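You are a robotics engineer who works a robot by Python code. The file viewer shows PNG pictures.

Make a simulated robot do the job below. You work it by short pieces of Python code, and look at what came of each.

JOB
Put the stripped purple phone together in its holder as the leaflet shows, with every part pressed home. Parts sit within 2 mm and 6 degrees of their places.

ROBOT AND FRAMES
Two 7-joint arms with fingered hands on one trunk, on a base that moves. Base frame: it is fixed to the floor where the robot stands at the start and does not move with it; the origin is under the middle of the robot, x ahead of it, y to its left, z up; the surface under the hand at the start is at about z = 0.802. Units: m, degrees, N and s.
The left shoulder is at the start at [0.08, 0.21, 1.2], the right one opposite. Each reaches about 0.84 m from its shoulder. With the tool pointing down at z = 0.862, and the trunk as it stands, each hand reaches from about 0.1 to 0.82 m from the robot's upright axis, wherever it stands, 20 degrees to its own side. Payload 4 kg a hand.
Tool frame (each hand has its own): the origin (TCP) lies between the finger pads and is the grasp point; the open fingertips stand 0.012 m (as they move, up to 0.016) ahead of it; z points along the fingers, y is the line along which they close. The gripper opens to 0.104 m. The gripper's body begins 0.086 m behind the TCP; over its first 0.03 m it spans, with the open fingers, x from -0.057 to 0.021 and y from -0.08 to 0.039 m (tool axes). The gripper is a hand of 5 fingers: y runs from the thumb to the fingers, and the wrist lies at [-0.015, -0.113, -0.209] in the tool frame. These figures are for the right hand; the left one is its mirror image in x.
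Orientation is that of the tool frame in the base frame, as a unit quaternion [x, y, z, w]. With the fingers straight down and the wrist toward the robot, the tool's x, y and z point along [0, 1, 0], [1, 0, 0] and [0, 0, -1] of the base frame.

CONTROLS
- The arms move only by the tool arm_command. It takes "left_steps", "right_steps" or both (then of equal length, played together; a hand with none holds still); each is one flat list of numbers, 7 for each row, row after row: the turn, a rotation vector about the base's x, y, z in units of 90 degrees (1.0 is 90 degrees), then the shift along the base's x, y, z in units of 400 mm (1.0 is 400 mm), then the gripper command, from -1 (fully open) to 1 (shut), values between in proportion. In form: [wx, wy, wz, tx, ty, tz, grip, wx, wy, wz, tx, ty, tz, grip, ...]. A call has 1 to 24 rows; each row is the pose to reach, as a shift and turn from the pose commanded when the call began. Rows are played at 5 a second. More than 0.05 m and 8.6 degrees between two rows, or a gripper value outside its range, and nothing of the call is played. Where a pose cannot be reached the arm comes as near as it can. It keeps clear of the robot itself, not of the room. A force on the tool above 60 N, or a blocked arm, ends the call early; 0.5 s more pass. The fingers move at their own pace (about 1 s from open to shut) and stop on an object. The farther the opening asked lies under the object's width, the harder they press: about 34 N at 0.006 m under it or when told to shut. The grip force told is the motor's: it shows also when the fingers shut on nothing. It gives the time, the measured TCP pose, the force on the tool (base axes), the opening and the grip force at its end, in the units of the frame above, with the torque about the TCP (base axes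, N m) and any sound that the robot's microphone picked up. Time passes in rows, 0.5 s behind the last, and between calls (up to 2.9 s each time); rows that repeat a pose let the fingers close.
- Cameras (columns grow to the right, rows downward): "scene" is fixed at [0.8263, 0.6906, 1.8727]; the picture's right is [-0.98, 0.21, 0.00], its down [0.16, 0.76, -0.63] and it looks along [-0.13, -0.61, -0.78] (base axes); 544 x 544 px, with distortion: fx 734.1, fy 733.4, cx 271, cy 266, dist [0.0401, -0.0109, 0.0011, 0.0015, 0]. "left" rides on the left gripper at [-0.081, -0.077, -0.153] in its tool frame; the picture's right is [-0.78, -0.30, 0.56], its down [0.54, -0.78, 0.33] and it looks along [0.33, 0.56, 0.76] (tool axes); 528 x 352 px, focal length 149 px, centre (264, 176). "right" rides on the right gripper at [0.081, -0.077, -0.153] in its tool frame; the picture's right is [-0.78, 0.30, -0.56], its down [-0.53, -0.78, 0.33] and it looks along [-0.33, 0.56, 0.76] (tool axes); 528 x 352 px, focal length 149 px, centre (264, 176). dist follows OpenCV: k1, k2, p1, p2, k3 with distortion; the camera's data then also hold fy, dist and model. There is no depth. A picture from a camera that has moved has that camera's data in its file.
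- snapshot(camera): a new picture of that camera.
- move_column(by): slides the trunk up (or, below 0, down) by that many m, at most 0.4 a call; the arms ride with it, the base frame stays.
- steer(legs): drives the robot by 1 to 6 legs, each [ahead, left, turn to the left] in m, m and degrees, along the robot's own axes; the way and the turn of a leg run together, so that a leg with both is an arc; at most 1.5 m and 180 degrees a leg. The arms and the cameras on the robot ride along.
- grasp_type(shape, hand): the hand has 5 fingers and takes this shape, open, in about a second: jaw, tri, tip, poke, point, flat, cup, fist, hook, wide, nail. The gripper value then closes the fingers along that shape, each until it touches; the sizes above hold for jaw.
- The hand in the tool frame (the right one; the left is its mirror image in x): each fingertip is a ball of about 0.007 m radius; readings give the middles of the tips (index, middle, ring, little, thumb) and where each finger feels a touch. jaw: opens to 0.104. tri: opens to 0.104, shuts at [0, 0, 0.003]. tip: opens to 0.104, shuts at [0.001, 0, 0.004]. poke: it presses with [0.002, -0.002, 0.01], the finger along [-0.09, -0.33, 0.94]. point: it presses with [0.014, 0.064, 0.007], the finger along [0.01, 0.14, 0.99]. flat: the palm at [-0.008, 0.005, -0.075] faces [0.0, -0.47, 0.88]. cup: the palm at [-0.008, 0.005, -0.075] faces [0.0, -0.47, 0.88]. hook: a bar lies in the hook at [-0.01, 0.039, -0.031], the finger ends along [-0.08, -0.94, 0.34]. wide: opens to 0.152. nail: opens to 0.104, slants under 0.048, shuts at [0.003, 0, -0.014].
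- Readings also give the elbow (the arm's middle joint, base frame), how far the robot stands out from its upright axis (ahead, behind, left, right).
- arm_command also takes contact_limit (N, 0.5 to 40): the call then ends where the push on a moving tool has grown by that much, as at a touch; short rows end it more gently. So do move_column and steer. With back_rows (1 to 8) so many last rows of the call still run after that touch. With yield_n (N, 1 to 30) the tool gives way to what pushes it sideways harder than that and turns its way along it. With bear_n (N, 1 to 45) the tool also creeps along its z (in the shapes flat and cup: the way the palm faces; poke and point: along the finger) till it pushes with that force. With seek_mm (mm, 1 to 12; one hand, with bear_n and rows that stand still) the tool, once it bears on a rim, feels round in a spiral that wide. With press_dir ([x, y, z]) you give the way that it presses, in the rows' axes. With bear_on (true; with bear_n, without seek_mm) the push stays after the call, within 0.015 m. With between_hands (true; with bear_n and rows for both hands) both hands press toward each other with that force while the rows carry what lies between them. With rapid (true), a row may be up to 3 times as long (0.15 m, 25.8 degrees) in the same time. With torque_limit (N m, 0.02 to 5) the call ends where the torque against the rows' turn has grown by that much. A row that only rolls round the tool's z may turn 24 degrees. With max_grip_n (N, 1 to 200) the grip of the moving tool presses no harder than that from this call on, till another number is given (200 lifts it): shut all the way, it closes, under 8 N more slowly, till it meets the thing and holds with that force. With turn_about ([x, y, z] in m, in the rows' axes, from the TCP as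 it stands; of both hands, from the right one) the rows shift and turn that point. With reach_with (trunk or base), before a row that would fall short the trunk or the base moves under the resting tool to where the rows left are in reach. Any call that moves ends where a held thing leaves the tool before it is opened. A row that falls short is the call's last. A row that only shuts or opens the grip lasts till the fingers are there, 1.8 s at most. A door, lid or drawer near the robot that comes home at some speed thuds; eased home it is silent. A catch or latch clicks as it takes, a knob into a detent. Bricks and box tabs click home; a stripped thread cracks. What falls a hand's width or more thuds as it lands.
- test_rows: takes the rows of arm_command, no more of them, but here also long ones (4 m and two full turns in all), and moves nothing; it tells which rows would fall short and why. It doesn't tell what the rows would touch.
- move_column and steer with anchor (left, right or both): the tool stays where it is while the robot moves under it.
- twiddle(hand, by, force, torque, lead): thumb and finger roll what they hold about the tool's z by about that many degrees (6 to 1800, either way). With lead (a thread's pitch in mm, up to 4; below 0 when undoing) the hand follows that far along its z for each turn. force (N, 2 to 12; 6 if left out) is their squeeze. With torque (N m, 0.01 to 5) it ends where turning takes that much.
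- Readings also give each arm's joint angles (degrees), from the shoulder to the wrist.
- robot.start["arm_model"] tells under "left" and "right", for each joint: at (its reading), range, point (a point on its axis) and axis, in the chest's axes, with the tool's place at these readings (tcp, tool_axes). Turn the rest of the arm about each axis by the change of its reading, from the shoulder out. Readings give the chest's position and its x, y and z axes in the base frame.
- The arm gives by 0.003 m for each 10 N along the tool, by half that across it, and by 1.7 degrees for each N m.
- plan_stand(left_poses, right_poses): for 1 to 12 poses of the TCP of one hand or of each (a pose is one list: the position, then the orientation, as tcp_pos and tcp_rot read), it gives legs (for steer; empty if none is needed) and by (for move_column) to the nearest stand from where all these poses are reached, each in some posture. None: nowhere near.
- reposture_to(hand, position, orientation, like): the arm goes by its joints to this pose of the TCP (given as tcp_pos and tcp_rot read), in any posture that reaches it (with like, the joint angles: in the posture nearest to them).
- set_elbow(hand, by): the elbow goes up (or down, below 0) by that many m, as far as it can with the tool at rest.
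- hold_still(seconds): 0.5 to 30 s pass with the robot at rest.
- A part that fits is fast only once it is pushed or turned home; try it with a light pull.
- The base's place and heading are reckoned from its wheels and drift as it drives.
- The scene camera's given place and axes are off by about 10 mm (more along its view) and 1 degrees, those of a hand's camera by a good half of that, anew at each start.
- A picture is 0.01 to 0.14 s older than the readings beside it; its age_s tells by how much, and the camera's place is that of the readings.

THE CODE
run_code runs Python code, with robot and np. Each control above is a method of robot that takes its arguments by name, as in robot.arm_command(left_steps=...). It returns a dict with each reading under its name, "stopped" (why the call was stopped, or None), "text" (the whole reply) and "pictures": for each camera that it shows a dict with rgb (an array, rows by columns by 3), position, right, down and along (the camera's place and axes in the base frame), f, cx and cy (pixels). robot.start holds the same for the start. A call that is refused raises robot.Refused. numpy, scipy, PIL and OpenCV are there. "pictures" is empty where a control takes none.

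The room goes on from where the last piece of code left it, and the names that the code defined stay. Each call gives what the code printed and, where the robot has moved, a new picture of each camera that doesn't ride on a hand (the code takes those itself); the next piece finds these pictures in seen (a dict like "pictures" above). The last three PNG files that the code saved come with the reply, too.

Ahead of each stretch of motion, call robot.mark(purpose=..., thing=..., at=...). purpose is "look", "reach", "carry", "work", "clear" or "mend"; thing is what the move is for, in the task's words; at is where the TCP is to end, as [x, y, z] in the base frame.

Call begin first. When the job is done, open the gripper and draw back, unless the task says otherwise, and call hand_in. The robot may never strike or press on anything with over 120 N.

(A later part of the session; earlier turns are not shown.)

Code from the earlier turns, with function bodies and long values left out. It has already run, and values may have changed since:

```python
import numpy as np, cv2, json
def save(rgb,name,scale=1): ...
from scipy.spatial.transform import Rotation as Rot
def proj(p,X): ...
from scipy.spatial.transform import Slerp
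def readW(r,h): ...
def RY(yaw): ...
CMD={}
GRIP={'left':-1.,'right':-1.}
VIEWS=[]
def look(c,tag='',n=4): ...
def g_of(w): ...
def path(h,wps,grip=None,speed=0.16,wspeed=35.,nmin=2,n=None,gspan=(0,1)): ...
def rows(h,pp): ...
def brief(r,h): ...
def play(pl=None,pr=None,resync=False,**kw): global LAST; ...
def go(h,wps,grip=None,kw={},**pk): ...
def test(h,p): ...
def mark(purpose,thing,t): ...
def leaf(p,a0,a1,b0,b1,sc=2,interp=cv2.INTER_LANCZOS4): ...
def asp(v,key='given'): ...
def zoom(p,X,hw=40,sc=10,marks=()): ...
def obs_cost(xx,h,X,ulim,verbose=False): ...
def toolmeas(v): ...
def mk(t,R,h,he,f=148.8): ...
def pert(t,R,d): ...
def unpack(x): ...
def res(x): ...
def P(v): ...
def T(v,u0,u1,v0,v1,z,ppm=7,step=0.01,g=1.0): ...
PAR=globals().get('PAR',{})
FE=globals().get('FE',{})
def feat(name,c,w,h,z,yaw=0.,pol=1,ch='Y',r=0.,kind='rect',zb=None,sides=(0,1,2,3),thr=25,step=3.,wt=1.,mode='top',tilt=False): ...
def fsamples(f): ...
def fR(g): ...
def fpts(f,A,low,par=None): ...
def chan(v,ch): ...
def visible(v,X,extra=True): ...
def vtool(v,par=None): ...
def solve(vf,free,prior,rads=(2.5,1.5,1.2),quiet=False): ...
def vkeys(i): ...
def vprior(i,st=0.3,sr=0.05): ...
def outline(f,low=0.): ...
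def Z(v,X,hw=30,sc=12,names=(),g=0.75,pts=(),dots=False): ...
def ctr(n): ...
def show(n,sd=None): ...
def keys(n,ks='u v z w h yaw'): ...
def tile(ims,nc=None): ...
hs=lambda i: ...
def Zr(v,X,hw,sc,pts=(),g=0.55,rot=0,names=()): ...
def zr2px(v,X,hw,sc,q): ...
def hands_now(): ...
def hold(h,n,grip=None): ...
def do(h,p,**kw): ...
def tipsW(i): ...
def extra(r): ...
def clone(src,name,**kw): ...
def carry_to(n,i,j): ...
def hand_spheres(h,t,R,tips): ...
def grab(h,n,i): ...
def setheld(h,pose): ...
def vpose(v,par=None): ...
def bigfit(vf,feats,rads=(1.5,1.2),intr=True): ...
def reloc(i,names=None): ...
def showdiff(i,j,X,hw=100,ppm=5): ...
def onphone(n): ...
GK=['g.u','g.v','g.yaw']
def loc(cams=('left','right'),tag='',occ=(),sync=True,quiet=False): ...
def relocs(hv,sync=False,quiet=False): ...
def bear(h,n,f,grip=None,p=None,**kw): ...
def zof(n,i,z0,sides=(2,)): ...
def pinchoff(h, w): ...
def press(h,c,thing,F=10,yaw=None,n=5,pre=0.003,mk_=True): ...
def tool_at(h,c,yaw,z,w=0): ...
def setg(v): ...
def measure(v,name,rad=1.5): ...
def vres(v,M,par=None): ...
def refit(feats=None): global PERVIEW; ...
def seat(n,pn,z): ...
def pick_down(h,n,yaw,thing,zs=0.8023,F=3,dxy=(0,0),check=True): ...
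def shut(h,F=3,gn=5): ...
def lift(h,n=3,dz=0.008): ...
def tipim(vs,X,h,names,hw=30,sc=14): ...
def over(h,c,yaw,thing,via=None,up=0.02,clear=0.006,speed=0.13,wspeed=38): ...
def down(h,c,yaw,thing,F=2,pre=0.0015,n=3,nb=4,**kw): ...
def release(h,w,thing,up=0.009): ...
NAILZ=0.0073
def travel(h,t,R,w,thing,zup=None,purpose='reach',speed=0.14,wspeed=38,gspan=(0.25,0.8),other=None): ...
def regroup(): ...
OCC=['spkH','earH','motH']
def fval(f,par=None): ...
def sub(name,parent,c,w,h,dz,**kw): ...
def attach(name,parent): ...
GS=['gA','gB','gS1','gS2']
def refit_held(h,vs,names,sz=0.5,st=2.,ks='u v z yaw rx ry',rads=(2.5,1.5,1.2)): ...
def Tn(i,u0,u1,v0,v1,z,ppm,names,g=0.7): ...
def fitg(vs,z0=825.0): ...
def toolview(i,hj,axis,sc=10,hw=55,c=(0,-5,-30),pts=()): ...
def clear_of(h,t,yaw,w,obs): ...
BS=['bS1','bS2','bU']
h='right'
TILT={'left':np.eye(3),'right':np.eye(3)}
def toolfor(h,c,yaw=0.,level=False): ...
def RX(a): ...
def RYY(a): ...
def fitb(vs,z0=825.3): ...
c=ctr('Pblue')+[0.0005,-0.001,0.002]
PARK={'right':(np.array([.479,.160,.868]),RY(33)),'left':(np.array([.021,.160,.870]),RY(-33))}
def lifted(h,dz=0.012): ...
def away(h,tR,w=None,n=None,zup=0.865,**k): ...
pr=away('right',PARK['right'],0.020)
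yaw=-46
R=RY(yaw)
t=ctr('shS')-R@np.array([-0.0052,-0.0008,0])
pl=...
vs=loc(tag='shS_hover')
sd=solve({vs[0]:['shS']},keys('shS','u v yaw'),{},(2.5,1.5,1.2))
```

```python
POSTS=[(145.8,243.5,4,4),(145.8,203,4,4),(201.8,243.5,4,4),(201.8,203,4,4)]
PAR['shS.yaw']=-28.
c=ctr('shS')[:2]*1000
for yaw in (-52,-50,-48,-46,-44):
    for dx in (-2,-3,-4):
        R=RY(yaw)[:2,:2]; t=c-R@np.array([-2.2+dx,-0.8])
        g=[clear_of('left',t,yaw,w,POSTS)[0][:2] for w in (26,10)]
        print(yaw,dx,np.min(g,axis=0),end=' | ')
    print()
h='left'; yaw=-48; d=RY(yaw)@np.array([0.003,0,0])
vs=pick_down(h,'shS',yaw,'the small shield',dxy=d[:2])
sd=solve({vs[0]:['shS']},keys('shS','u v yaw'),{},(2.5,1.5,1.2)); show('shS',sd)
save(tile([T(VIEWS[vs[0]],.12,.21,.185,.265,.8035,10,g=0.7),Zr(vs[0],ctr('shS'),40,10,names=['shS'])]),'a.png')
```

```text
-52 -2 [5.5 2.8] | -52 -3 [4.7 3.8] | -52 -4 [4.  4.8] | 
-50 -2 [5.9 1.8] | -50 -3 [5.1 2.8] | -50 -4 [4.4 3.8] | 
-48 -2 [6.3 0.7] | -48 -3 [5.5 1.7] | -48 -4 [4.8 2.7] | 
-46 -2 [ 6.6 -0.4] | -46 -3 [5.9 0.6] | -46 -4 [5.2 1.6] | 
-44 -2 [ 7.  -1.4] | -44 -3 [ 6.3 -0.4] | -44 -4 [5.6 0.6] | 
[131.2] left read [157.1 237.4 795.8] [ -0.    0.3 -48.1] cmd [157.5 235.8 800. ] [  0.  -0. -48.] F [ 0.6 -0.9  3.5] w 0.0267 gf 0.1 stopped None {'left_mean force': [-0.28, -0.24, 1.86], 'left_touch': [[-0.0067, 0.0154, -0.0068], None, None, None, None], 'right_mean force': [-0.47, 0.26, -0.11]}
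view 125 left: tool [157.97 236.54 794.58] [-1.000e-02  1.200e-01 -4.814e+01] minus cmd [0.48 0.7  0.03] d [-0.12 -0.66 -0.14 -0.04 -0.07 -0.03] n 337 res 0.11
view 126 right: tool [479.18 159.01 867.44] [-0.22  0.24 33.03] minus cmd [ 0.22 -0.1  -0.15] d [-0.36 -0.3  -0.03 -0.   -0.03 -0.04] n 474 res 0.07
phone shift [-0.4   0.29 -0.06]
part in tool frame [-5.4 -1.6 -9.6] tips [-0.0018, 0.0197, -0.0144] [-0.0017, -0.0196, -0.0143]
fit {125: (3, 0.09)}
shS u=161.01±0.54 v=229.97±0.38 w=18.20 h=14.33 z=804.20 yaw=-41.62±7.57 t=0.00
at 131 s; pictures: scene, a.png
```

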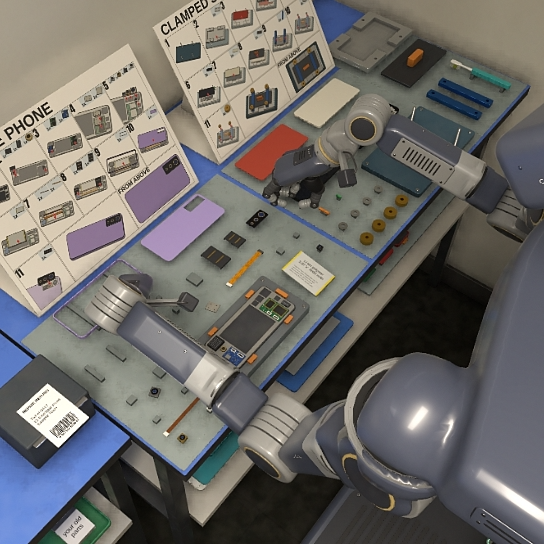

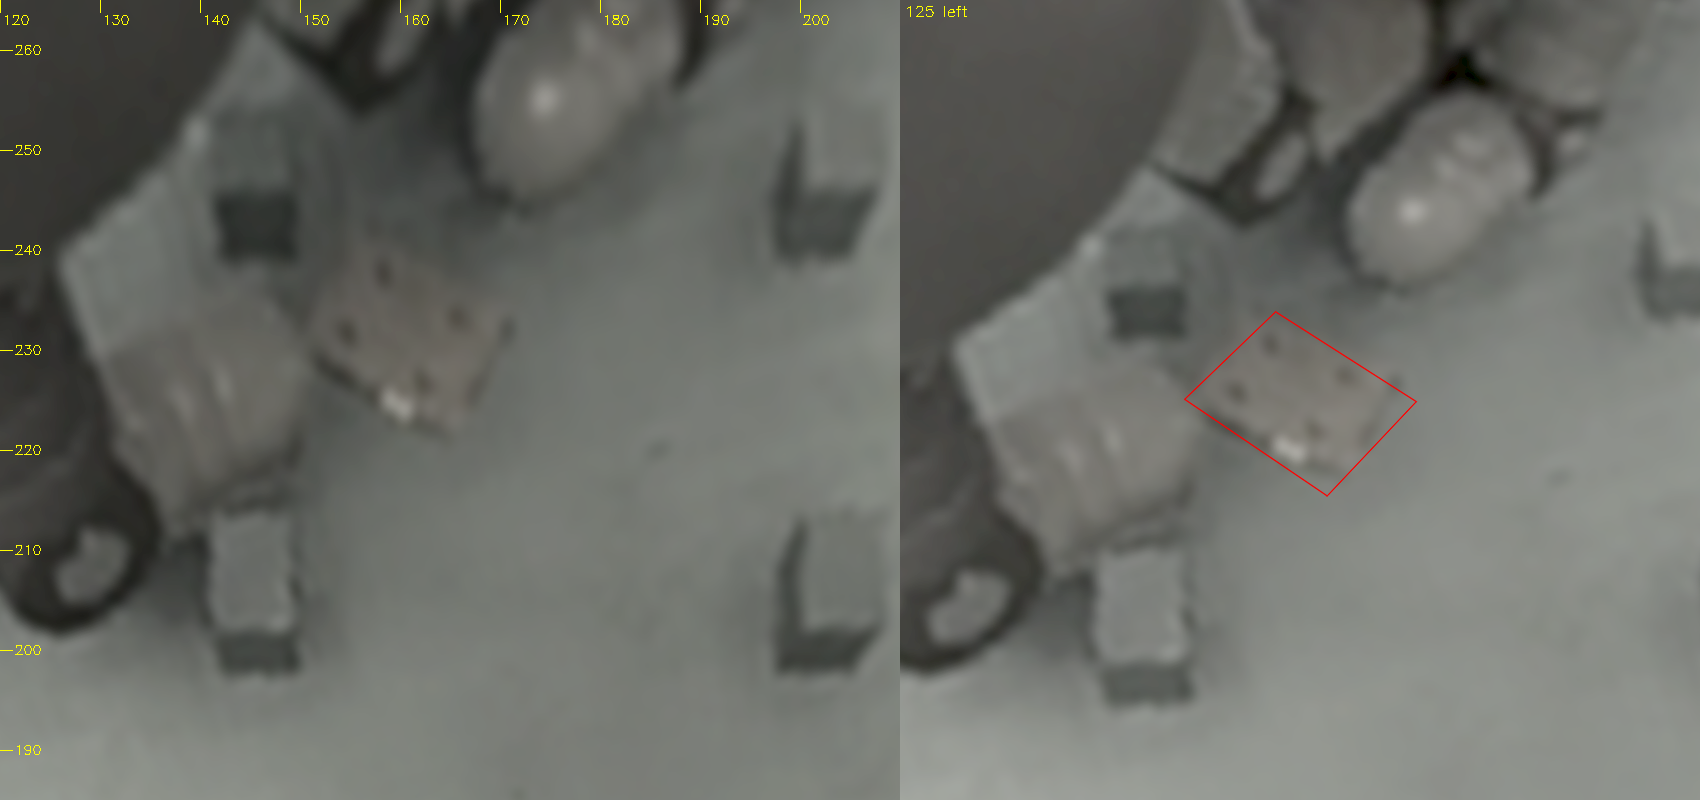

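```python
from scipy import ndimage as ndi, optimize as opt
def dotfit(n,views,ks=('u','v','yaw'),loc_=None,span=(2.5,6),skip=(),sign=1,quiet=False,zpr=0.5):
    f=FE[n]; g0=fval(f); L=np.array(loc_ if loc_ is not None else [(sx*g0['w']/4,sy*g0['h']/4,0) for sx in(-1,1) for sy in(-1,1)],float)
    ims={}
    for i in views:
        Y=P(VIEWS[i])['rgb'].astype(float)@[.3,.59,.11]; d=(ndi.gaussian_filter(Y,0.5)-ndi.median_filter(Y,5))/(ndi.gaussian_filter(Y,2)+10); d=np.minimum(sign*d,0.02)
        ims[i]=ndi.spline_filter(d)
    kk=[f['k'][k] for k in ks]; x0=np.array([PAR[k] for k in kk])
    def vals(x):
        par=dict(PAR); par.update(zip(kk,x)); g=fval(f,par); Xw=(np.array([g['u'],g['v'],g['z']])+L@fR(g).T)/1000; o=[]
        for i in views:
            q=proj(VIEWS[i]['pose'],Xw); a=ndi.map_coordinates(ims[i],[q[:,1],q[:,0]],prefilter=False)
            o+=[0. if (i,j) in skip else a[j] for j in range(len(a))]
        return np.array(o)
    def cost(x): return -np.sqrt(np.maximum(-vals(x),0)+0.01).sum()+(0.002*((x[ks.index('z')]-x0[ks.index('z')])/zpr)**2 if 'z' in ks else 0)
    best=[]
    for du in np.arange(-span[0],span[0]+.01,0.5):
        for dv in np.arange(-span[0],span[0]+.01,0.5):
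            for dy in np.arange(-span[1],span[1]+.01,3):
                x=x0.copy(); x[0]+=du; x[1]+=dv; x[ks.index('yaw')]+=dy; best.append((cost(x),x))
    x=min(best,key=lambda a:a[0])[1]
    x=opt.minimize(cost,x,method='Nelder-Mead',options=dict(xatol=.01,fatol=1e-5,initial_simplex=np.vstack([x,x+np.diag([1.5 if k=='yaw' else .3 for k in ks])]))).x
    PAR.update(zip(kk,map(float,x)))
    if not quiet: print('dots',vals(x).round(3)); show(n)
PAR.update({'shS.u':160.4,'shS.v':231.4,'shS.yaw':-29.,'shS.w':18.,'shS.h':14.})
dotfit('shS',[123]); dotfit('shS',[125]); dotfit('shS',[123,125,76],ks=('u','v','yaw','z'))
r=shut(h,3)
vs=loc(tag='shS_shut',sync=False)
t1,R1=vtool(VIEWS[vs[0]]); clone('shS','shSH'); c=t1+R1@np.array([-0.0055,-0.001,0]); PAR.update({'shSH.u':c[0]*1000,'shSH.v':c[1]*1000,'shSH.yaw':-46.})
dotfit('shSH',vs[:1],span=(3,12))
save(tile([T(VIEWS[vs[0]],.135,.185,.21,.255,.804,18,g=0.7),Zr(vs[0],ctr('shSH'),22.5,18,names=['shSH'])]),'a.png')
```

```text
dots [-0.184 -0.143 -0.185 -0.152]
shS u=160.33 v=231.61 w=18.00 h=14.00 z=804.20 yaw=-30.97 t=0.00
dots [-0.188 -0.152 -0.166 -0.118]
shS u=160.25 v=231.77 w=18.00 h=14.00 z=804.20 yaw=-32.46 t=0.00
dots [-0.183 -0.143 -0.183 -0.153 -0.185 -0.151 -0.167 -0.114 -0.11  -0.076
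 -0.122 -0.111]
shS u=160.32 v=231.59 w=18.00 h=14.00 z=804.30 yaw=-31.52 t=0.00
[132.3] left read [157.  237.7 796.3] [ -0.    0.3 -48.1] cmd [157.5 235.8 794.5] [  0.  -0. -48.] F [1.4 0.7 4.9] w 0.0097 gf 2.6 stopped None {'left_mean force': [-0.28, -1.18, 3.59], 'left_touch': [[-0.0046, 0.0098, -0.0065], None, None, None, [-0.005, -0.0093, -0.0081]], 'right_mean force': [0.06, 0.17, 0.47]}
[-0.0031, 0.0099, -0.0133] [-0.0016, -0.0139, -0.0148]
view 127 left: tool [157.81 236.91 794.95] [ 3.000e-02  1.100e-01 -4.808e+01] minus cmd [0.31 1.08 0.6 ] d [-0.15 -0.66 -0.28 -0.03 -0.08 -0.  ] n 336 res 0.11
view 128 right: tool [479.12 159.07 867.51] [-0.22  0.23 33.04] minus cmd [ 0.16 -0.04 -0.07] d [-0.35 -0.31 -0.06 -0.   -0.03 -0.04] n 476 res 0.07
phone shift [-0.39  0.3  -0.05]
dots [-0.157 -0.157 -0.207 -0.176]
shSH u=164.56 v=228.66 w=18.00 h=14.00 z=804.30 yaw=-44.40 t=0.00
at 132 s; pictures: scene, a.png
```

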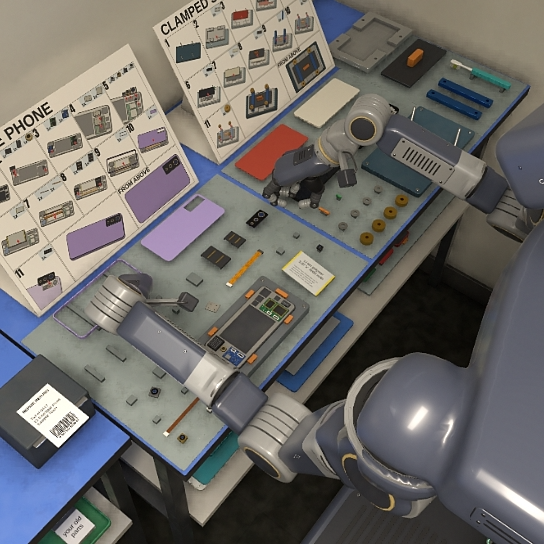

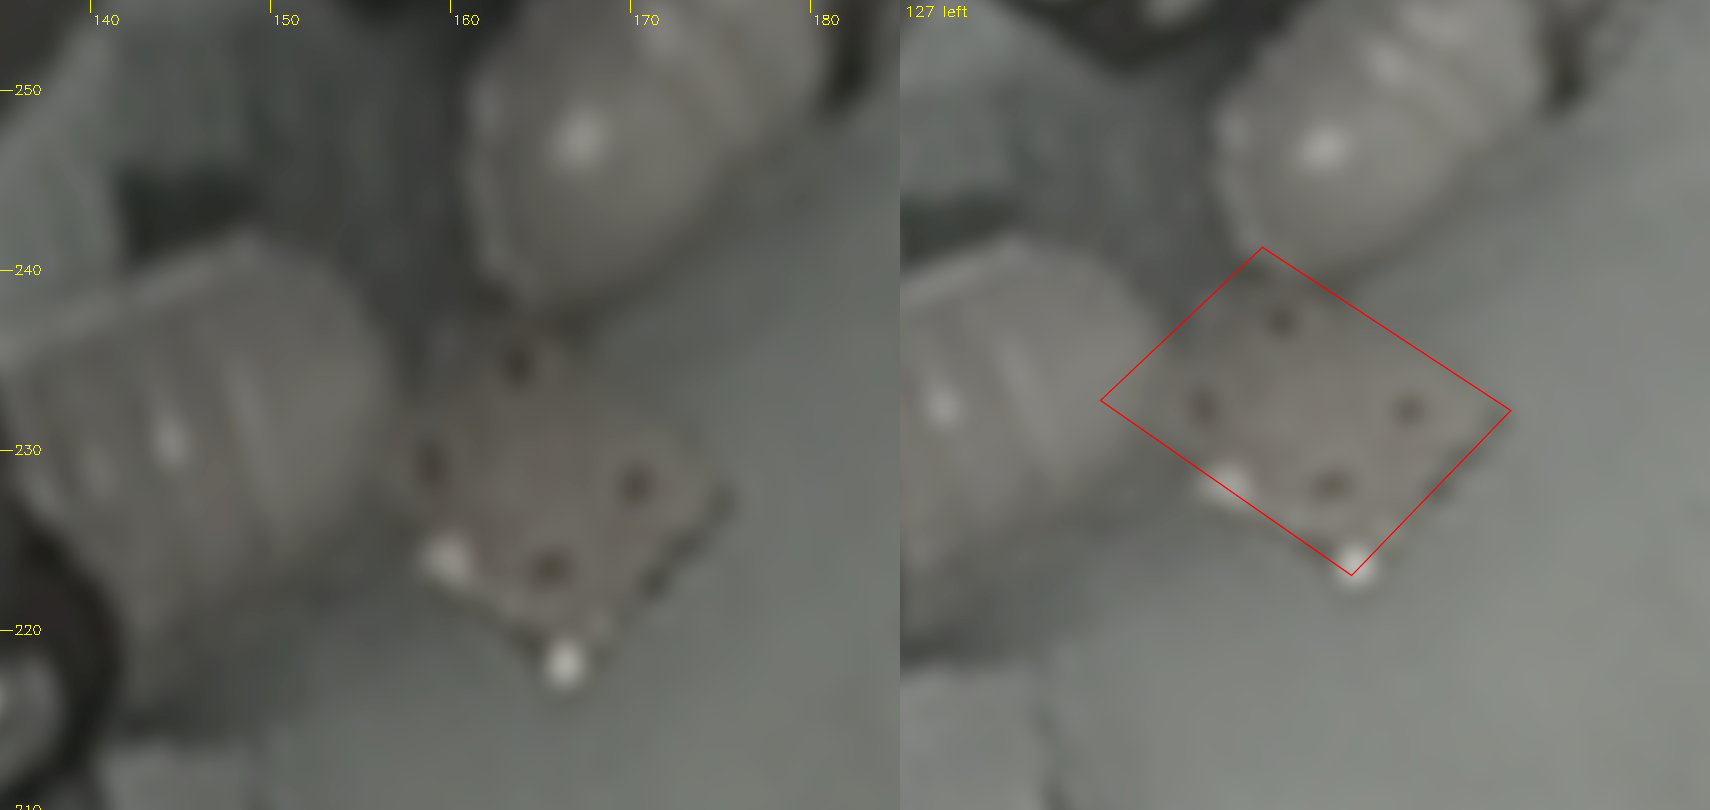

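```python
grab(h,'shSH',vs[0])
mark('carry','the small shield',toolfor(h,ctr('gA')+[0,0,0.002],0)[0])
r=lift(h,3)
setheld(h,readW(r,h)); vs=loc(tag='shS_lift',occ=['shSH']); setheld(h,vtool(VIEWS[vs[0]])); show('shSH')
dotfit('shSH',vs[:1],span=(3,12)); grab(h,'shSH',vs[0])
save(tile([Zr(i,ctr('shSH'),25,17,names=['shSH']) for i in vs]),'a.png')
```

```text
in hand [-10.63  -0.49  -9.37] yaw 3.67
[134.0] left read [158.2 236.6 817.1] [ -0.2   0.2 -47.9] cmd [157.5 235.8 818.4] [  0.  -0. -48.] F [0.5 0.7 0.4] w 0.0077 gf 3.0 stopped None {'left_touch': [[-0.0045, 0.0052, -0.0064], None, None, None, [-0.0038, -0.0096, -0.0077]]}
[-0.0031, 0.0099, -0.0133] [-0.0016, -0.0139, -0.0148]
view 129 left: tool [157.83 235.35 816.39] [ -0.19   0.18 -48.09] minus cmd [ 0.34 -0.48 -1.96] d [-0.13 -0.03 -0.33 -0.04 -0.05 -0.09] n 346 res 0.09
view 130 right: tool [478.95 159.2  867.46] [-0.22  0.23 33.04] minus cmd [-0.01  0.08 -0.12] d [-0.33 -0.33 -0.05  0.   -0.03 -0.03] n 472 res 0.07
phone shift [-0.4   0.28 -0.04]
shSH u=164.61 v=227.12 w=18.00 h=14.00 z=825.74 yaw=-44.42 t=0.00 rx=-0.23 ry=-0.01
dots [-0.166 -0.094 -0.185 -0.164]
shSH u=164.63 v=226.62 w=18.00 h=14.00 z=825.74 yaw=-42.92 t=0.00 rx=-0.23 ry=-0.01
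in hand [-11.02  -0.81  -9.37] yaw 5.17
at 134 s; pictures: scene, a.png
```

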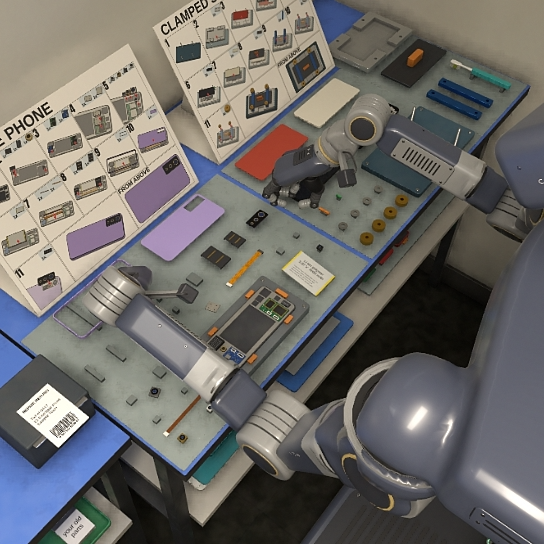

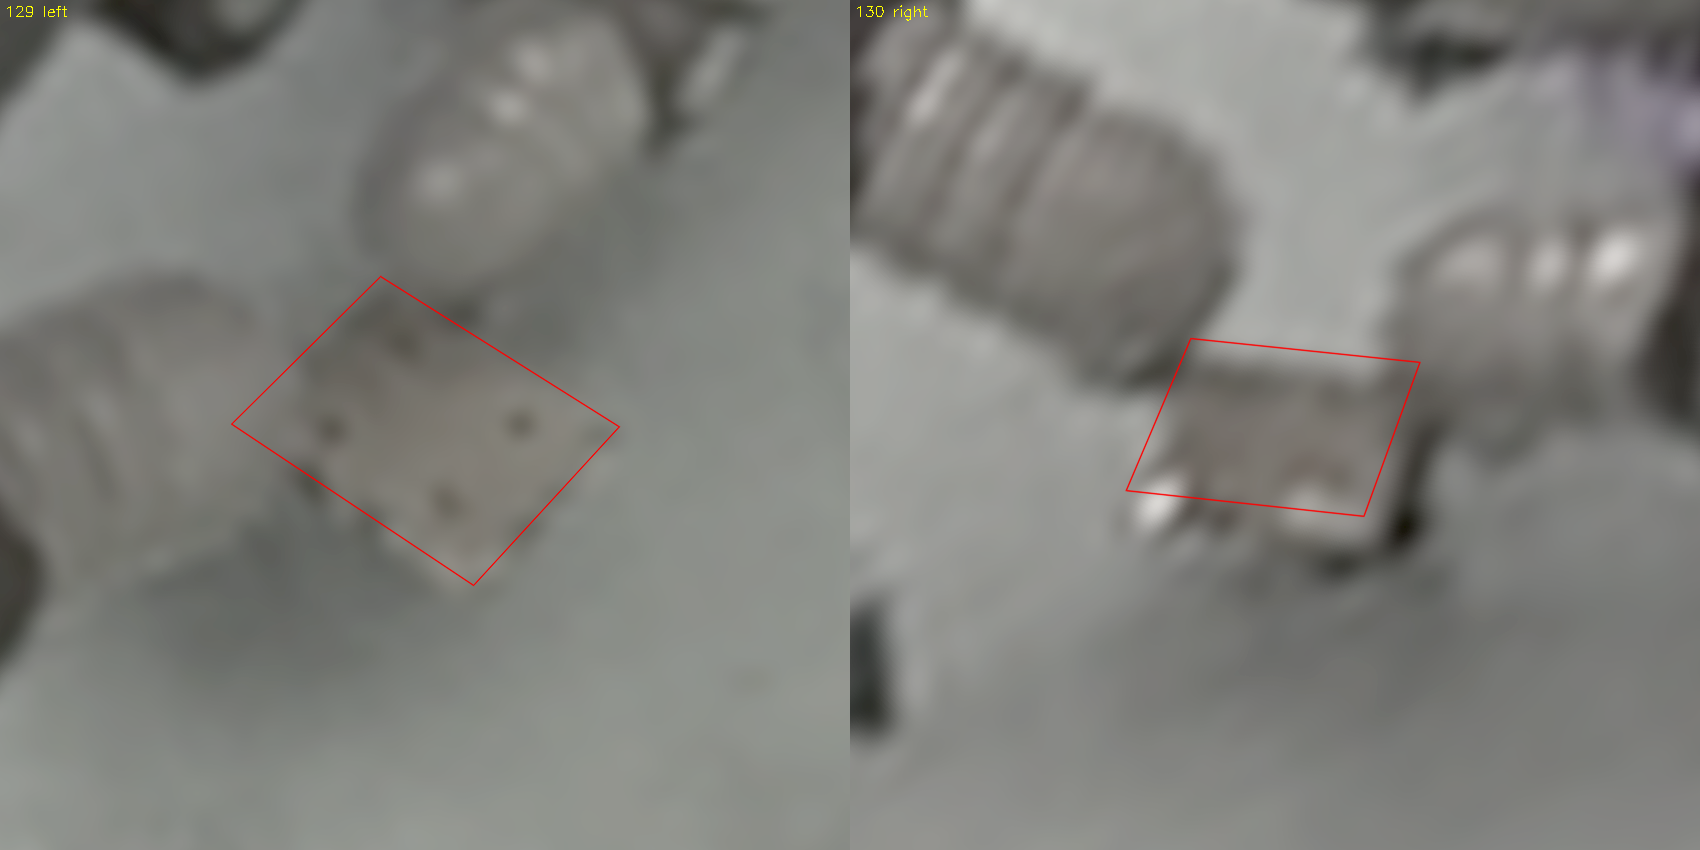

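```python
def withg(i):
    if 'g' in VIEWS[i]: PAR.update(dict(zip(GK,VIEWS[i]['g'])))
for n in GS:
    print(n,[round(PAR[n+'.'+k],2) for k in 'uvzwh'],end=' -> ')
    old={k:PAR[n+'.'+k] for k in 'uvzwh'}
    oc={i:VIEWS[i]['occ'] for i in (106,113,124,126,130)}
    for i in oc: VIEWS[i]['occ']=[]
    sd=solve({i:[n] for i in oc},keys(n,'u v z w h'),{},(1.5,1.2),quiet=True); print([round(PAR[n+'.'+k],2) for k in 'uvzwh'],[round(sd[n+'.'+k],2) for k in 'uvz'])
    for i in oc: VIEWS[i]['occ']=oc[i]
show('gA'); show('gB')
im0=Tn(130,.275,.335,.03,.095,.825,13,['gA','gB','gS1','gS2']); im1=Tn(113,.275,.335,.03,.095,.825,13,['gA','gB','gS1','gS2'])
save(tile([im0,im1]),'b.png')
yw=fval(FE['gA'])['yaw']; c=ctr('gA'); c[2]=0.8268
vs=over(h,c,yw,'the small shield')
dotfit('shSH',vs,ks=('u','v','yaw','z'),span=(2,6),zpr=1.5); grab(h,'shSH',vs[0]); show('gA')
save(tile([Zr(i,ctr('shSH'),25,17,names=['shSH','gA']) for i in vs]),'a.png')
```

```text
gA [np.float64(3.92), np.float64(12.0), np.float64(0.85), np.float64(14.87), np.float64(10.87)] -> [np.float64(3.96), np.float64(12.06), np.float64(0.66), np.float64(15.3), np.float64(11.42)] [np.float64(0.06), np.float64(0.04), np.float64(0.06)]
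gB [np.float64(3.96), np.float64(-8.99), np.float64(0.86), np.float64(14.92), np.float64(18.97)] -> [np.float64(3.92), np.float64(-8.95), np.float64(0.6), np.float64(15.33), np.float64(19.51)] [np.float64(0.04), np.float64(0.03), np.float64(0.04)]
gS1 [np.float64(-11.35), np.float64(2.01), np.float64(0.86), np.float64(5.39), np.float64(9.26)] -> [np.float64(-11.43), np.float64(2.12), np.float64(0.52), np.float64(5.46), np.float64(8.32)] [np.float64(0.06), np.float64(0.07), np.float64(0.06)]
gS2 [np.float64(-11.4), np.float64(-13.19), np.float64(1.07), np.float64(5.54), np.float64(11.64)] -> [np.float64(-11.49), np.float64(-12.91), np.float64(0.57), np.float64(5.43), np.float64(11.2)] [np.float64(0.07), np.float64(0.06), np.float64(0.06)]
gA u=305.57 v=75.18 w=15.30 h=11.42 z=824.81 yaw=0.13 t=0.00
gB u=305.57 v=54.17 w=15.33 h=19.51 z=824.75 yaw=0.13 t=0.00
[136.3] left read [294.7  77.6 823.4] [ 0.1  0.3 -5.4] cmd [294.7  77.  823.4] [-0.  0. -5.] F [-0.8  0.2  0.3] w 0.0064 gf 5.1 stopped None {'left_touch': [[-0.0029, 0.0052, -0.007], None, None, None, [-0.0043, -0.0094, -0.0067]]}
view 131 left: tool [295.36  76.9  822.88] [ 0.22  0.3  -5.41] minus cmd [ 0.7  -0.05 -0.55] d [ 0.12 -0.41 -0.61  0.09 -0.01  0.02] n 413 res 0.08
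view 132 right: tool [479.16 159.12 867.54] [-0.24  0.21 33.06] minus cmd [ 0.21 -0.08  0.08] d [-0.4  -0.3   0.03 -0.01 -0.05 -0.02] n 277 res 0.08
phone shift [-0.36  0.14  0.03]
shSH u=306.30 v=75.01 w=18.00 h=14.00 z=832.19 yaw=-0.24 t=0.00 rx=0.23 ry=0.17
dots [-0.27  -0.199 -0.197 -0.141 -0.207 -0.308 -0.297 -0.259]
shSH u=306.46 v=74.73 w=18.00 h=14.00 z=831.56 yaw=0.13 t=0.00 rx=0.23 ry=0.17
in hand [-11.21  -1.09  -8.74] yaw 5.53
gA u=305.60 v=75.11 w=15.30 h=11.42 z=824.81 yaw=0.21 t=0.00
at 136 s; pictures: scene, b.png, a.png
```

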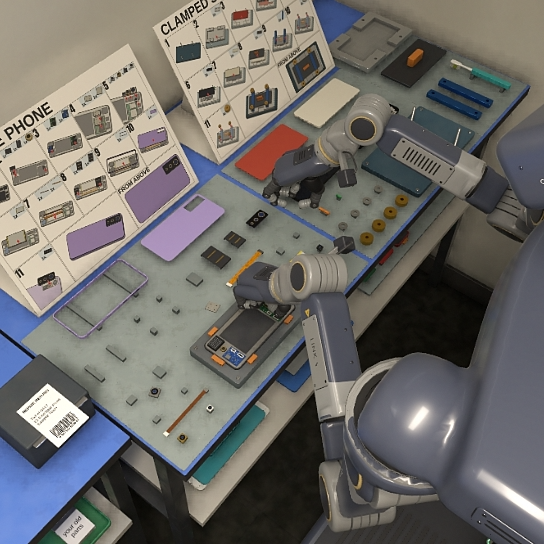

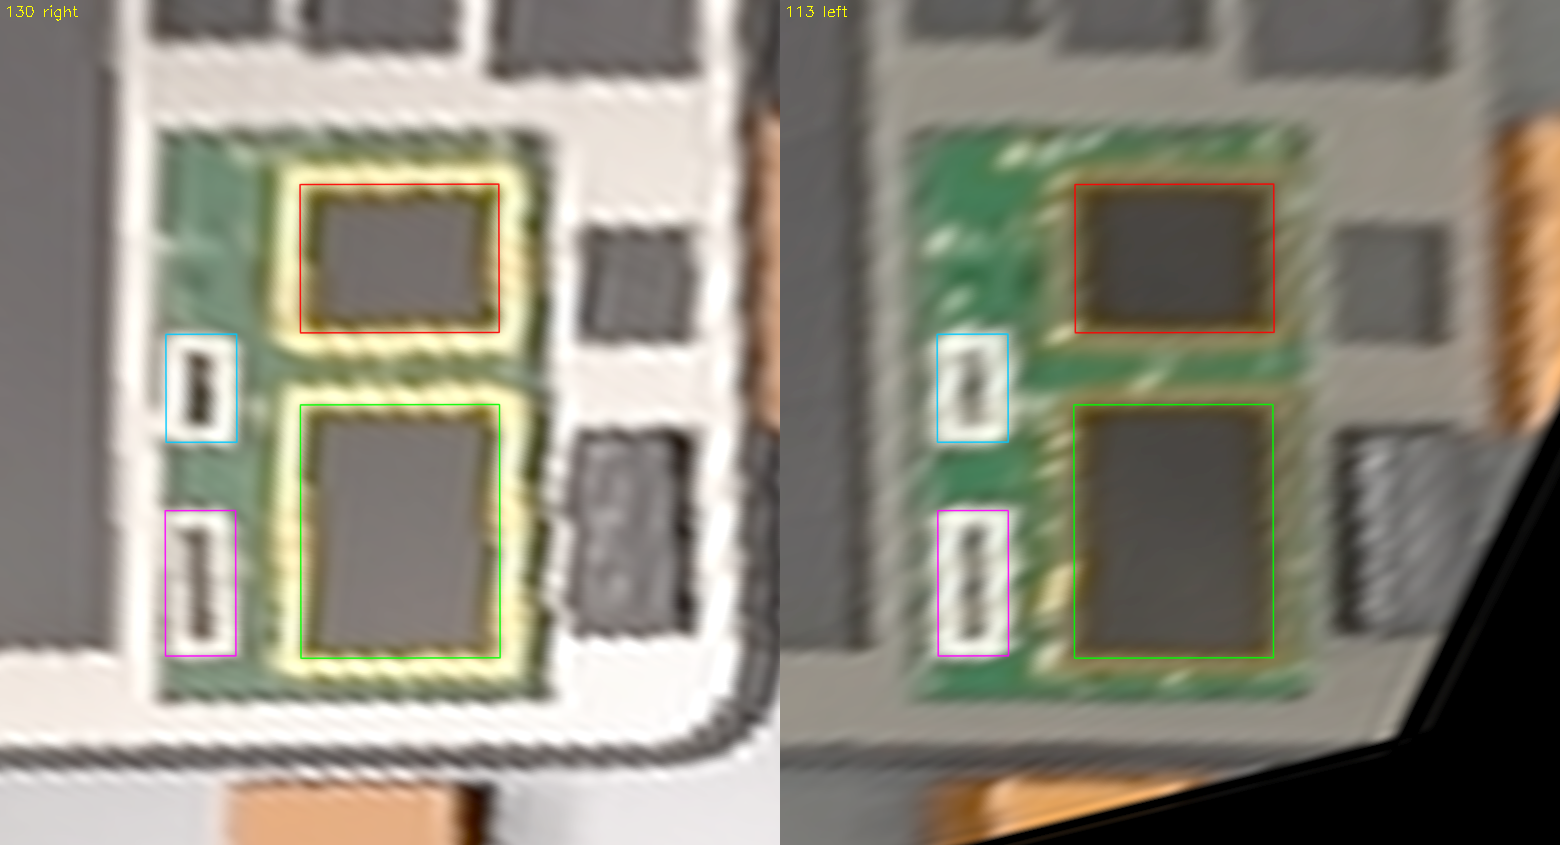

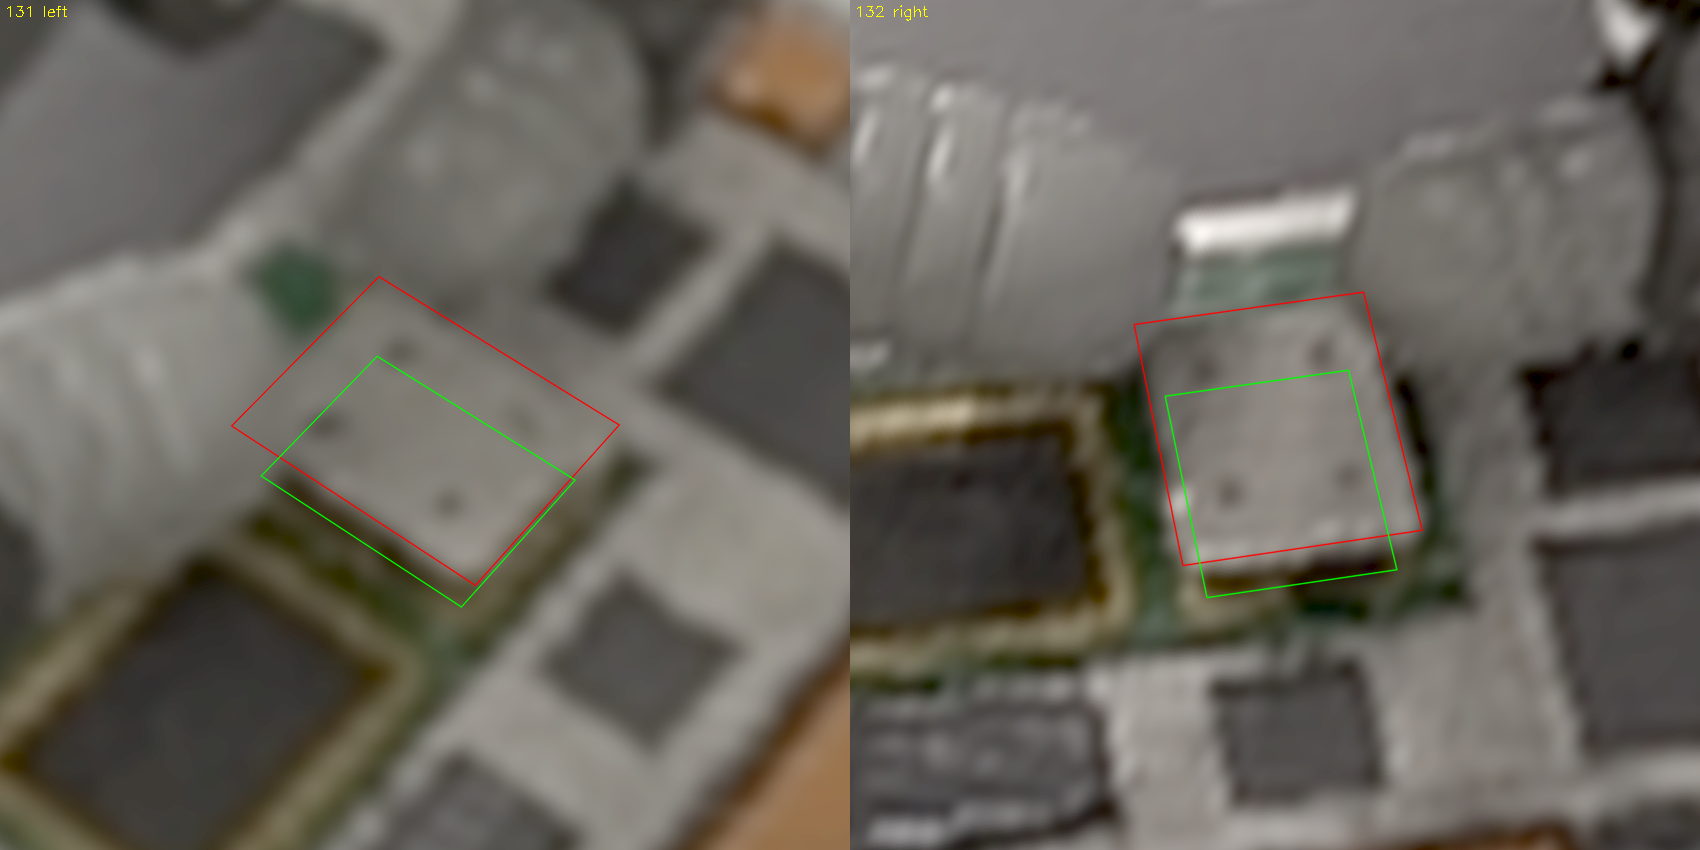

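```python
c=ctr('gA'); c[2]=0.8270
vs=down(h,c,yw,'the small shield',F=1.5)
dotfit('shSH',vs,ks=('u','v','yaw','z'),span=(2,6),zpr=1.5); grab(h,'shSH',vs[0]); show('gA')
save(tile([Zr(i,ctr('shSH'),25,17,names=['shSH','gA']) for i in vs]),'a.png')
```

```text
[137.8] left read [294.7  77.8 817.4] [-0.4 -0.1 -5.4] cmd [294.5  77.2 819.8] [ 0.   0.  -5.4] F [-0.2  0.6  1.2] w 0.0064 gf 5.3 stopped None {'left_mean force': [-0.11, 0.41, 1.21], 'left_touch': [[-0.0027, 0.0057, -0.0072], None, None, None, [-0.0038, -0.0092, -0.0076]], 'right_mean force': [-0.28, 0.06, -0.18]}
[-0.0041, 0.0098, -0.0126] [-0.0016, -0.0139, -0.0148]
view 133 left: tool [295.11  77.49 818.34] [-0.28 -0.06 -5.48] minus cmd [0.57 0.24 1.04] d [-0.12 -0.55  1.08  0.14  0.03  0.05] n 416 res 0.08
view 134 right: tool [479.09 159.11 867.44] [-0.23  0.21 33.06] minus cmd [-0.07 -0.01 -0.1 ] d [-0.51 -0.27  0.03 -0.   -0.06 -0.01] n 281 res 0.09
phone shift [-0.19  0.33  0.03]
shSH u=306.15 v=75.38 w=18.00 h=14.00 z=827.09 yaw=0.06 t=0.00 rx=-0.28 ry=-0.17
to go [-0.56 -0.27 -0.09]
dots [-0.193 -0.128 -0.107 -0.217 -0.261 -0.281 -0.21  -0.266]
shSH u=305.99 v=75.35 w=18.00 h=14.00 z=827.56 yaw=0.71 t=0.00 rx=-0.28 ry=-0.17
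in hand [-11.05  -1.14  -9.21] yaw 6.19
gA u=305.77 v=75.30 w=15.30 h=11.42 z=824.81 yaw=0.21 t=0.00
at 138 s; pictures: scene, a.png
```

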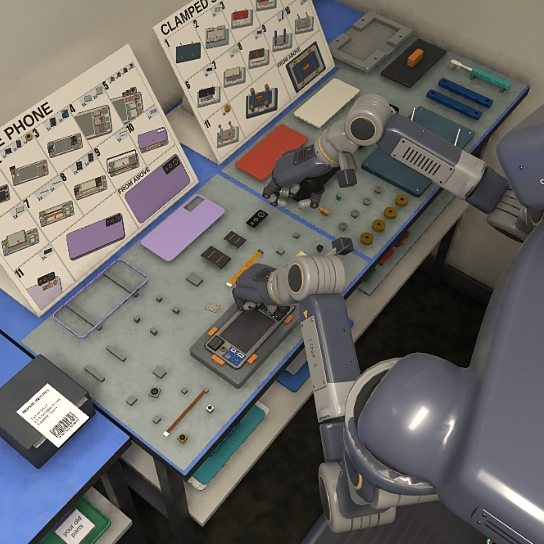

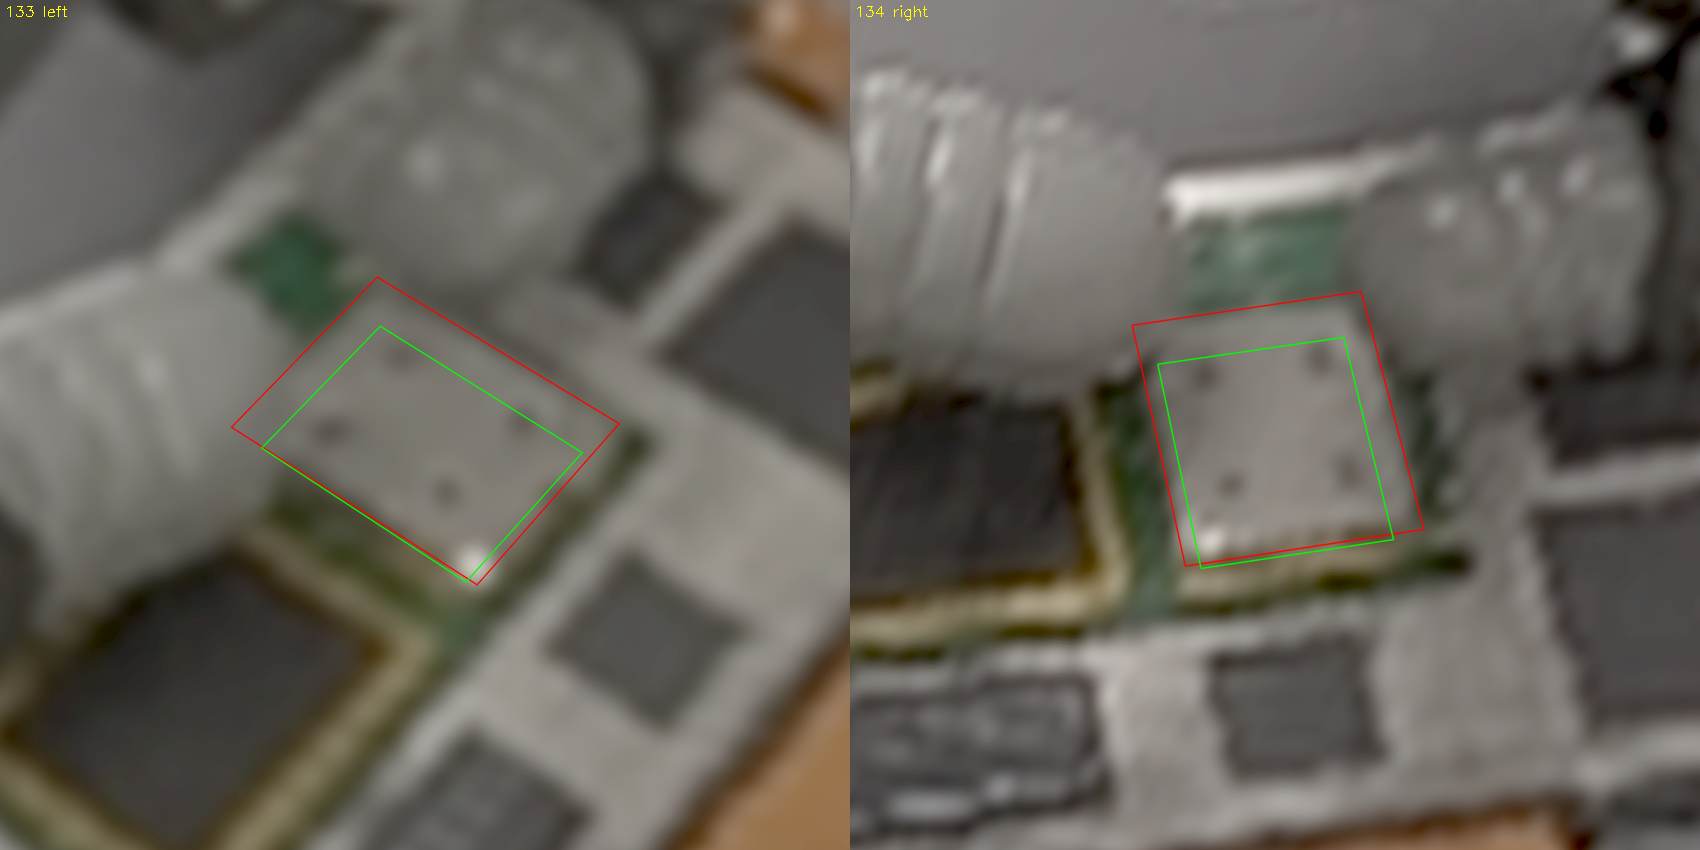

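```python
vs=release(h,0.018,'the small shield',up=0.007)
PAR['shSH.z']=827.; PAR['shSH.rx']=PAR['shSH.ry']=0.
dotfit('shSH',vs,ks=('u','v','yaw','z'),span=(2,6),zpr=1.5); show('gA')
save(tile([Zr(i,ctr('shSH'),25,17,names=['shSH','gA']) for i in vs]),'a.png')
```

```text
[139.7] left read [294.8  79.  825. ] [-0.4  0.  -5.4] cmd [295.1  77.5 824.3] [-0.3 -0.1 -5.5] F [-0.7 -0.7 -0.4] w 0.0179 gf 0.0 stopped None {}
view 135 left: tool [295.18  78.07 823.63] [-0.3  -0.01 -5.47] minus cmd [ 0.07  0.57 -0.67] d [ 0.19 -0.3  -0.66  0.05  0.03  0.  ] n 422 res 0.08
view 136 right: tool [479.14 159.21 867.42] [-0.24  0.24 33.06] minus cmd [-0.02  0.09 -0.12] d [-0.48 -0.28  0.02 -0.02 -0.03 -0.02] n 293 res 0.09
phone shift [-0.23  0.28  0.06]
dots [-0.189 -0.172 -0.211 -0.136 -0.334 -0.245 -0.28  -0.254]
shSH u=306.01 v=75.15 w=18.00 h=14.00 z=827.81 yaw=2.37 t=0.00
gA u=305.73 v=75.28 w=15.30 h=11.42 z=824.81 yaw=0.24 t=0.00
at 140 s; pictures: scene, a.png
```

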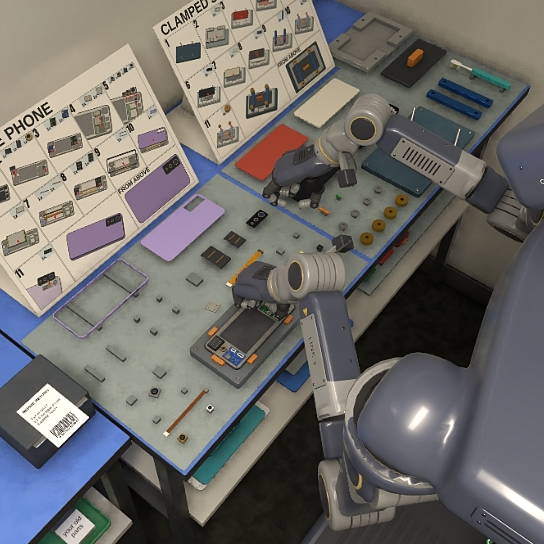

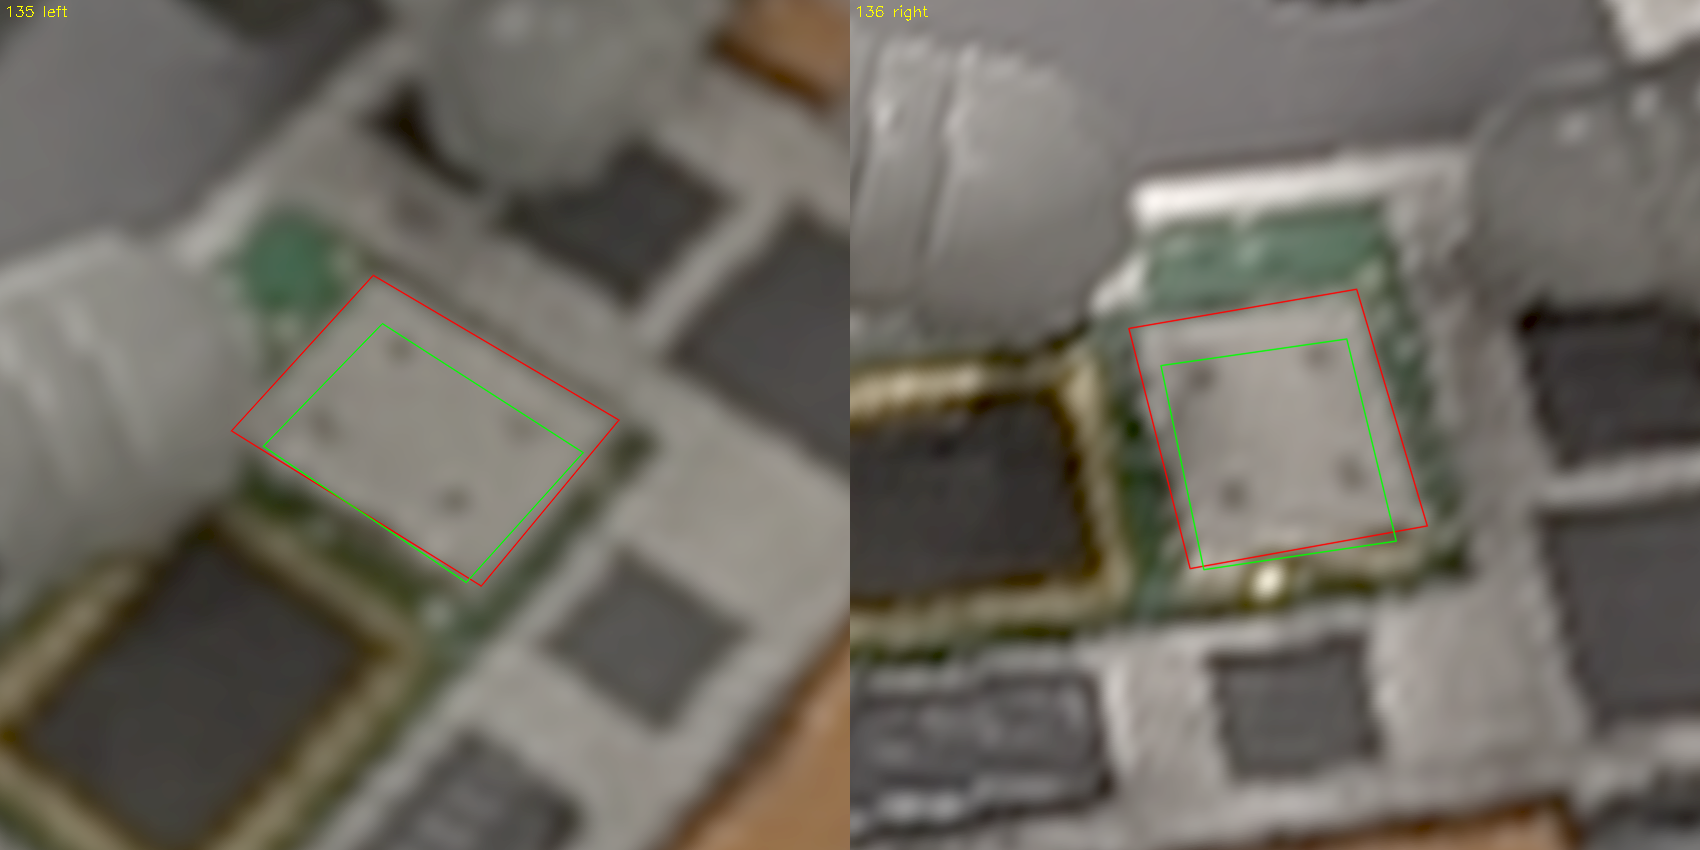

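```python
def press(h,c,thing,F=10,yaw=None,n=5,pre=0.003,mk_=True,oy=0.003):
    """press with the shut nail tips at point c (top surface)"""
    R=CMD[h][1] if yaw is None else RY(yaw)
    off=np.array([-0.0035 if h=='left' else 0.0035,oy,0]); t=np.asarray(c)-R@off-[0,0,NAILZ-pre]
    if mk_: mark('work',thing,t-[0,0,pre])
    p=path(h,[(t,R)],1.0,nmin=3,speed=0.08)
    if GRIP[h]<0.6: p+=[p[-1]]
    do(h,p); r=bear(h,n,F); return r
r=press(h,ctr('shSH'),'the small shield',12)
vs=loc(tag='pressed',occ=['shSH'],sync=False)
save(tile([Zr(i,ctr('shSH'),25,17,names=['shSH','gA']) for i in vs]),'a.png')
feat('shB',(249,159.5),18,22,804.3,15,pol=1,ch='RB',thr=4,step=2.5)
dotfit('shB',[123,125,129,124],ks=('u','v','yaw','z'))
```

```text
[140.8] left read [300.8  72.  825.3] [-0.4  0.  -5.4] cmd [302.2  72.5 823.5] [-0.3 -0.  -5.5] F [ 0.5  1.2 -0.7] w 0.0004 gf 0.1 stopped None {}
[142.3] left read [300.8  74.5 819.2] [ 0.4 -0.5 -4.9] cmd [302.2  72.5 823.5] [-0.3 -0.  -5.5] F [-1.1 -0.1 12.7] w 0.0002 gf 5.1 stopped None {'left_mean force': [1.14, 0.23, 8.09], 'left_touch': [[-0.006, 0.0036, -0.01], None, None, None, None], 'right_mean force': [-0.05, 0.09, -0.24], 'heard': 'snap'}
view 137 left: tool [301.92  73.79 818.05] [ 0.47 -0.53 -4.94] minus cmd [-0.32  1.29  4.7 ] d [ 0.86 -0.44 -0.14  0.11 -0.01  0.02] n 389 res 0.07
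view 138 right: tool [478.83 158.79 867.56] [-0.24  0.2  33.06] minus cmd [-0.31 -0.42  0.13] d [-0.52 -0.25  0.03 -0.02 -0.06 -0.01] n 274 res 0.09
phone shift [ 0.32 -0.13 -0.12]
dots [-0.257 -0.221 -0.245 -0.233 -0.284 -0.272 -0.25  -0.255 -0.229 -0.239
 -0.221 -0.249 -0.144 -0.14  -0.155 -0.147]
shB u=249.27 v=159.95 w=18.00 h=22.00 z=803.86 yaw=17.14 t=0.00
at 142 s; pictures: scene, a.png
```

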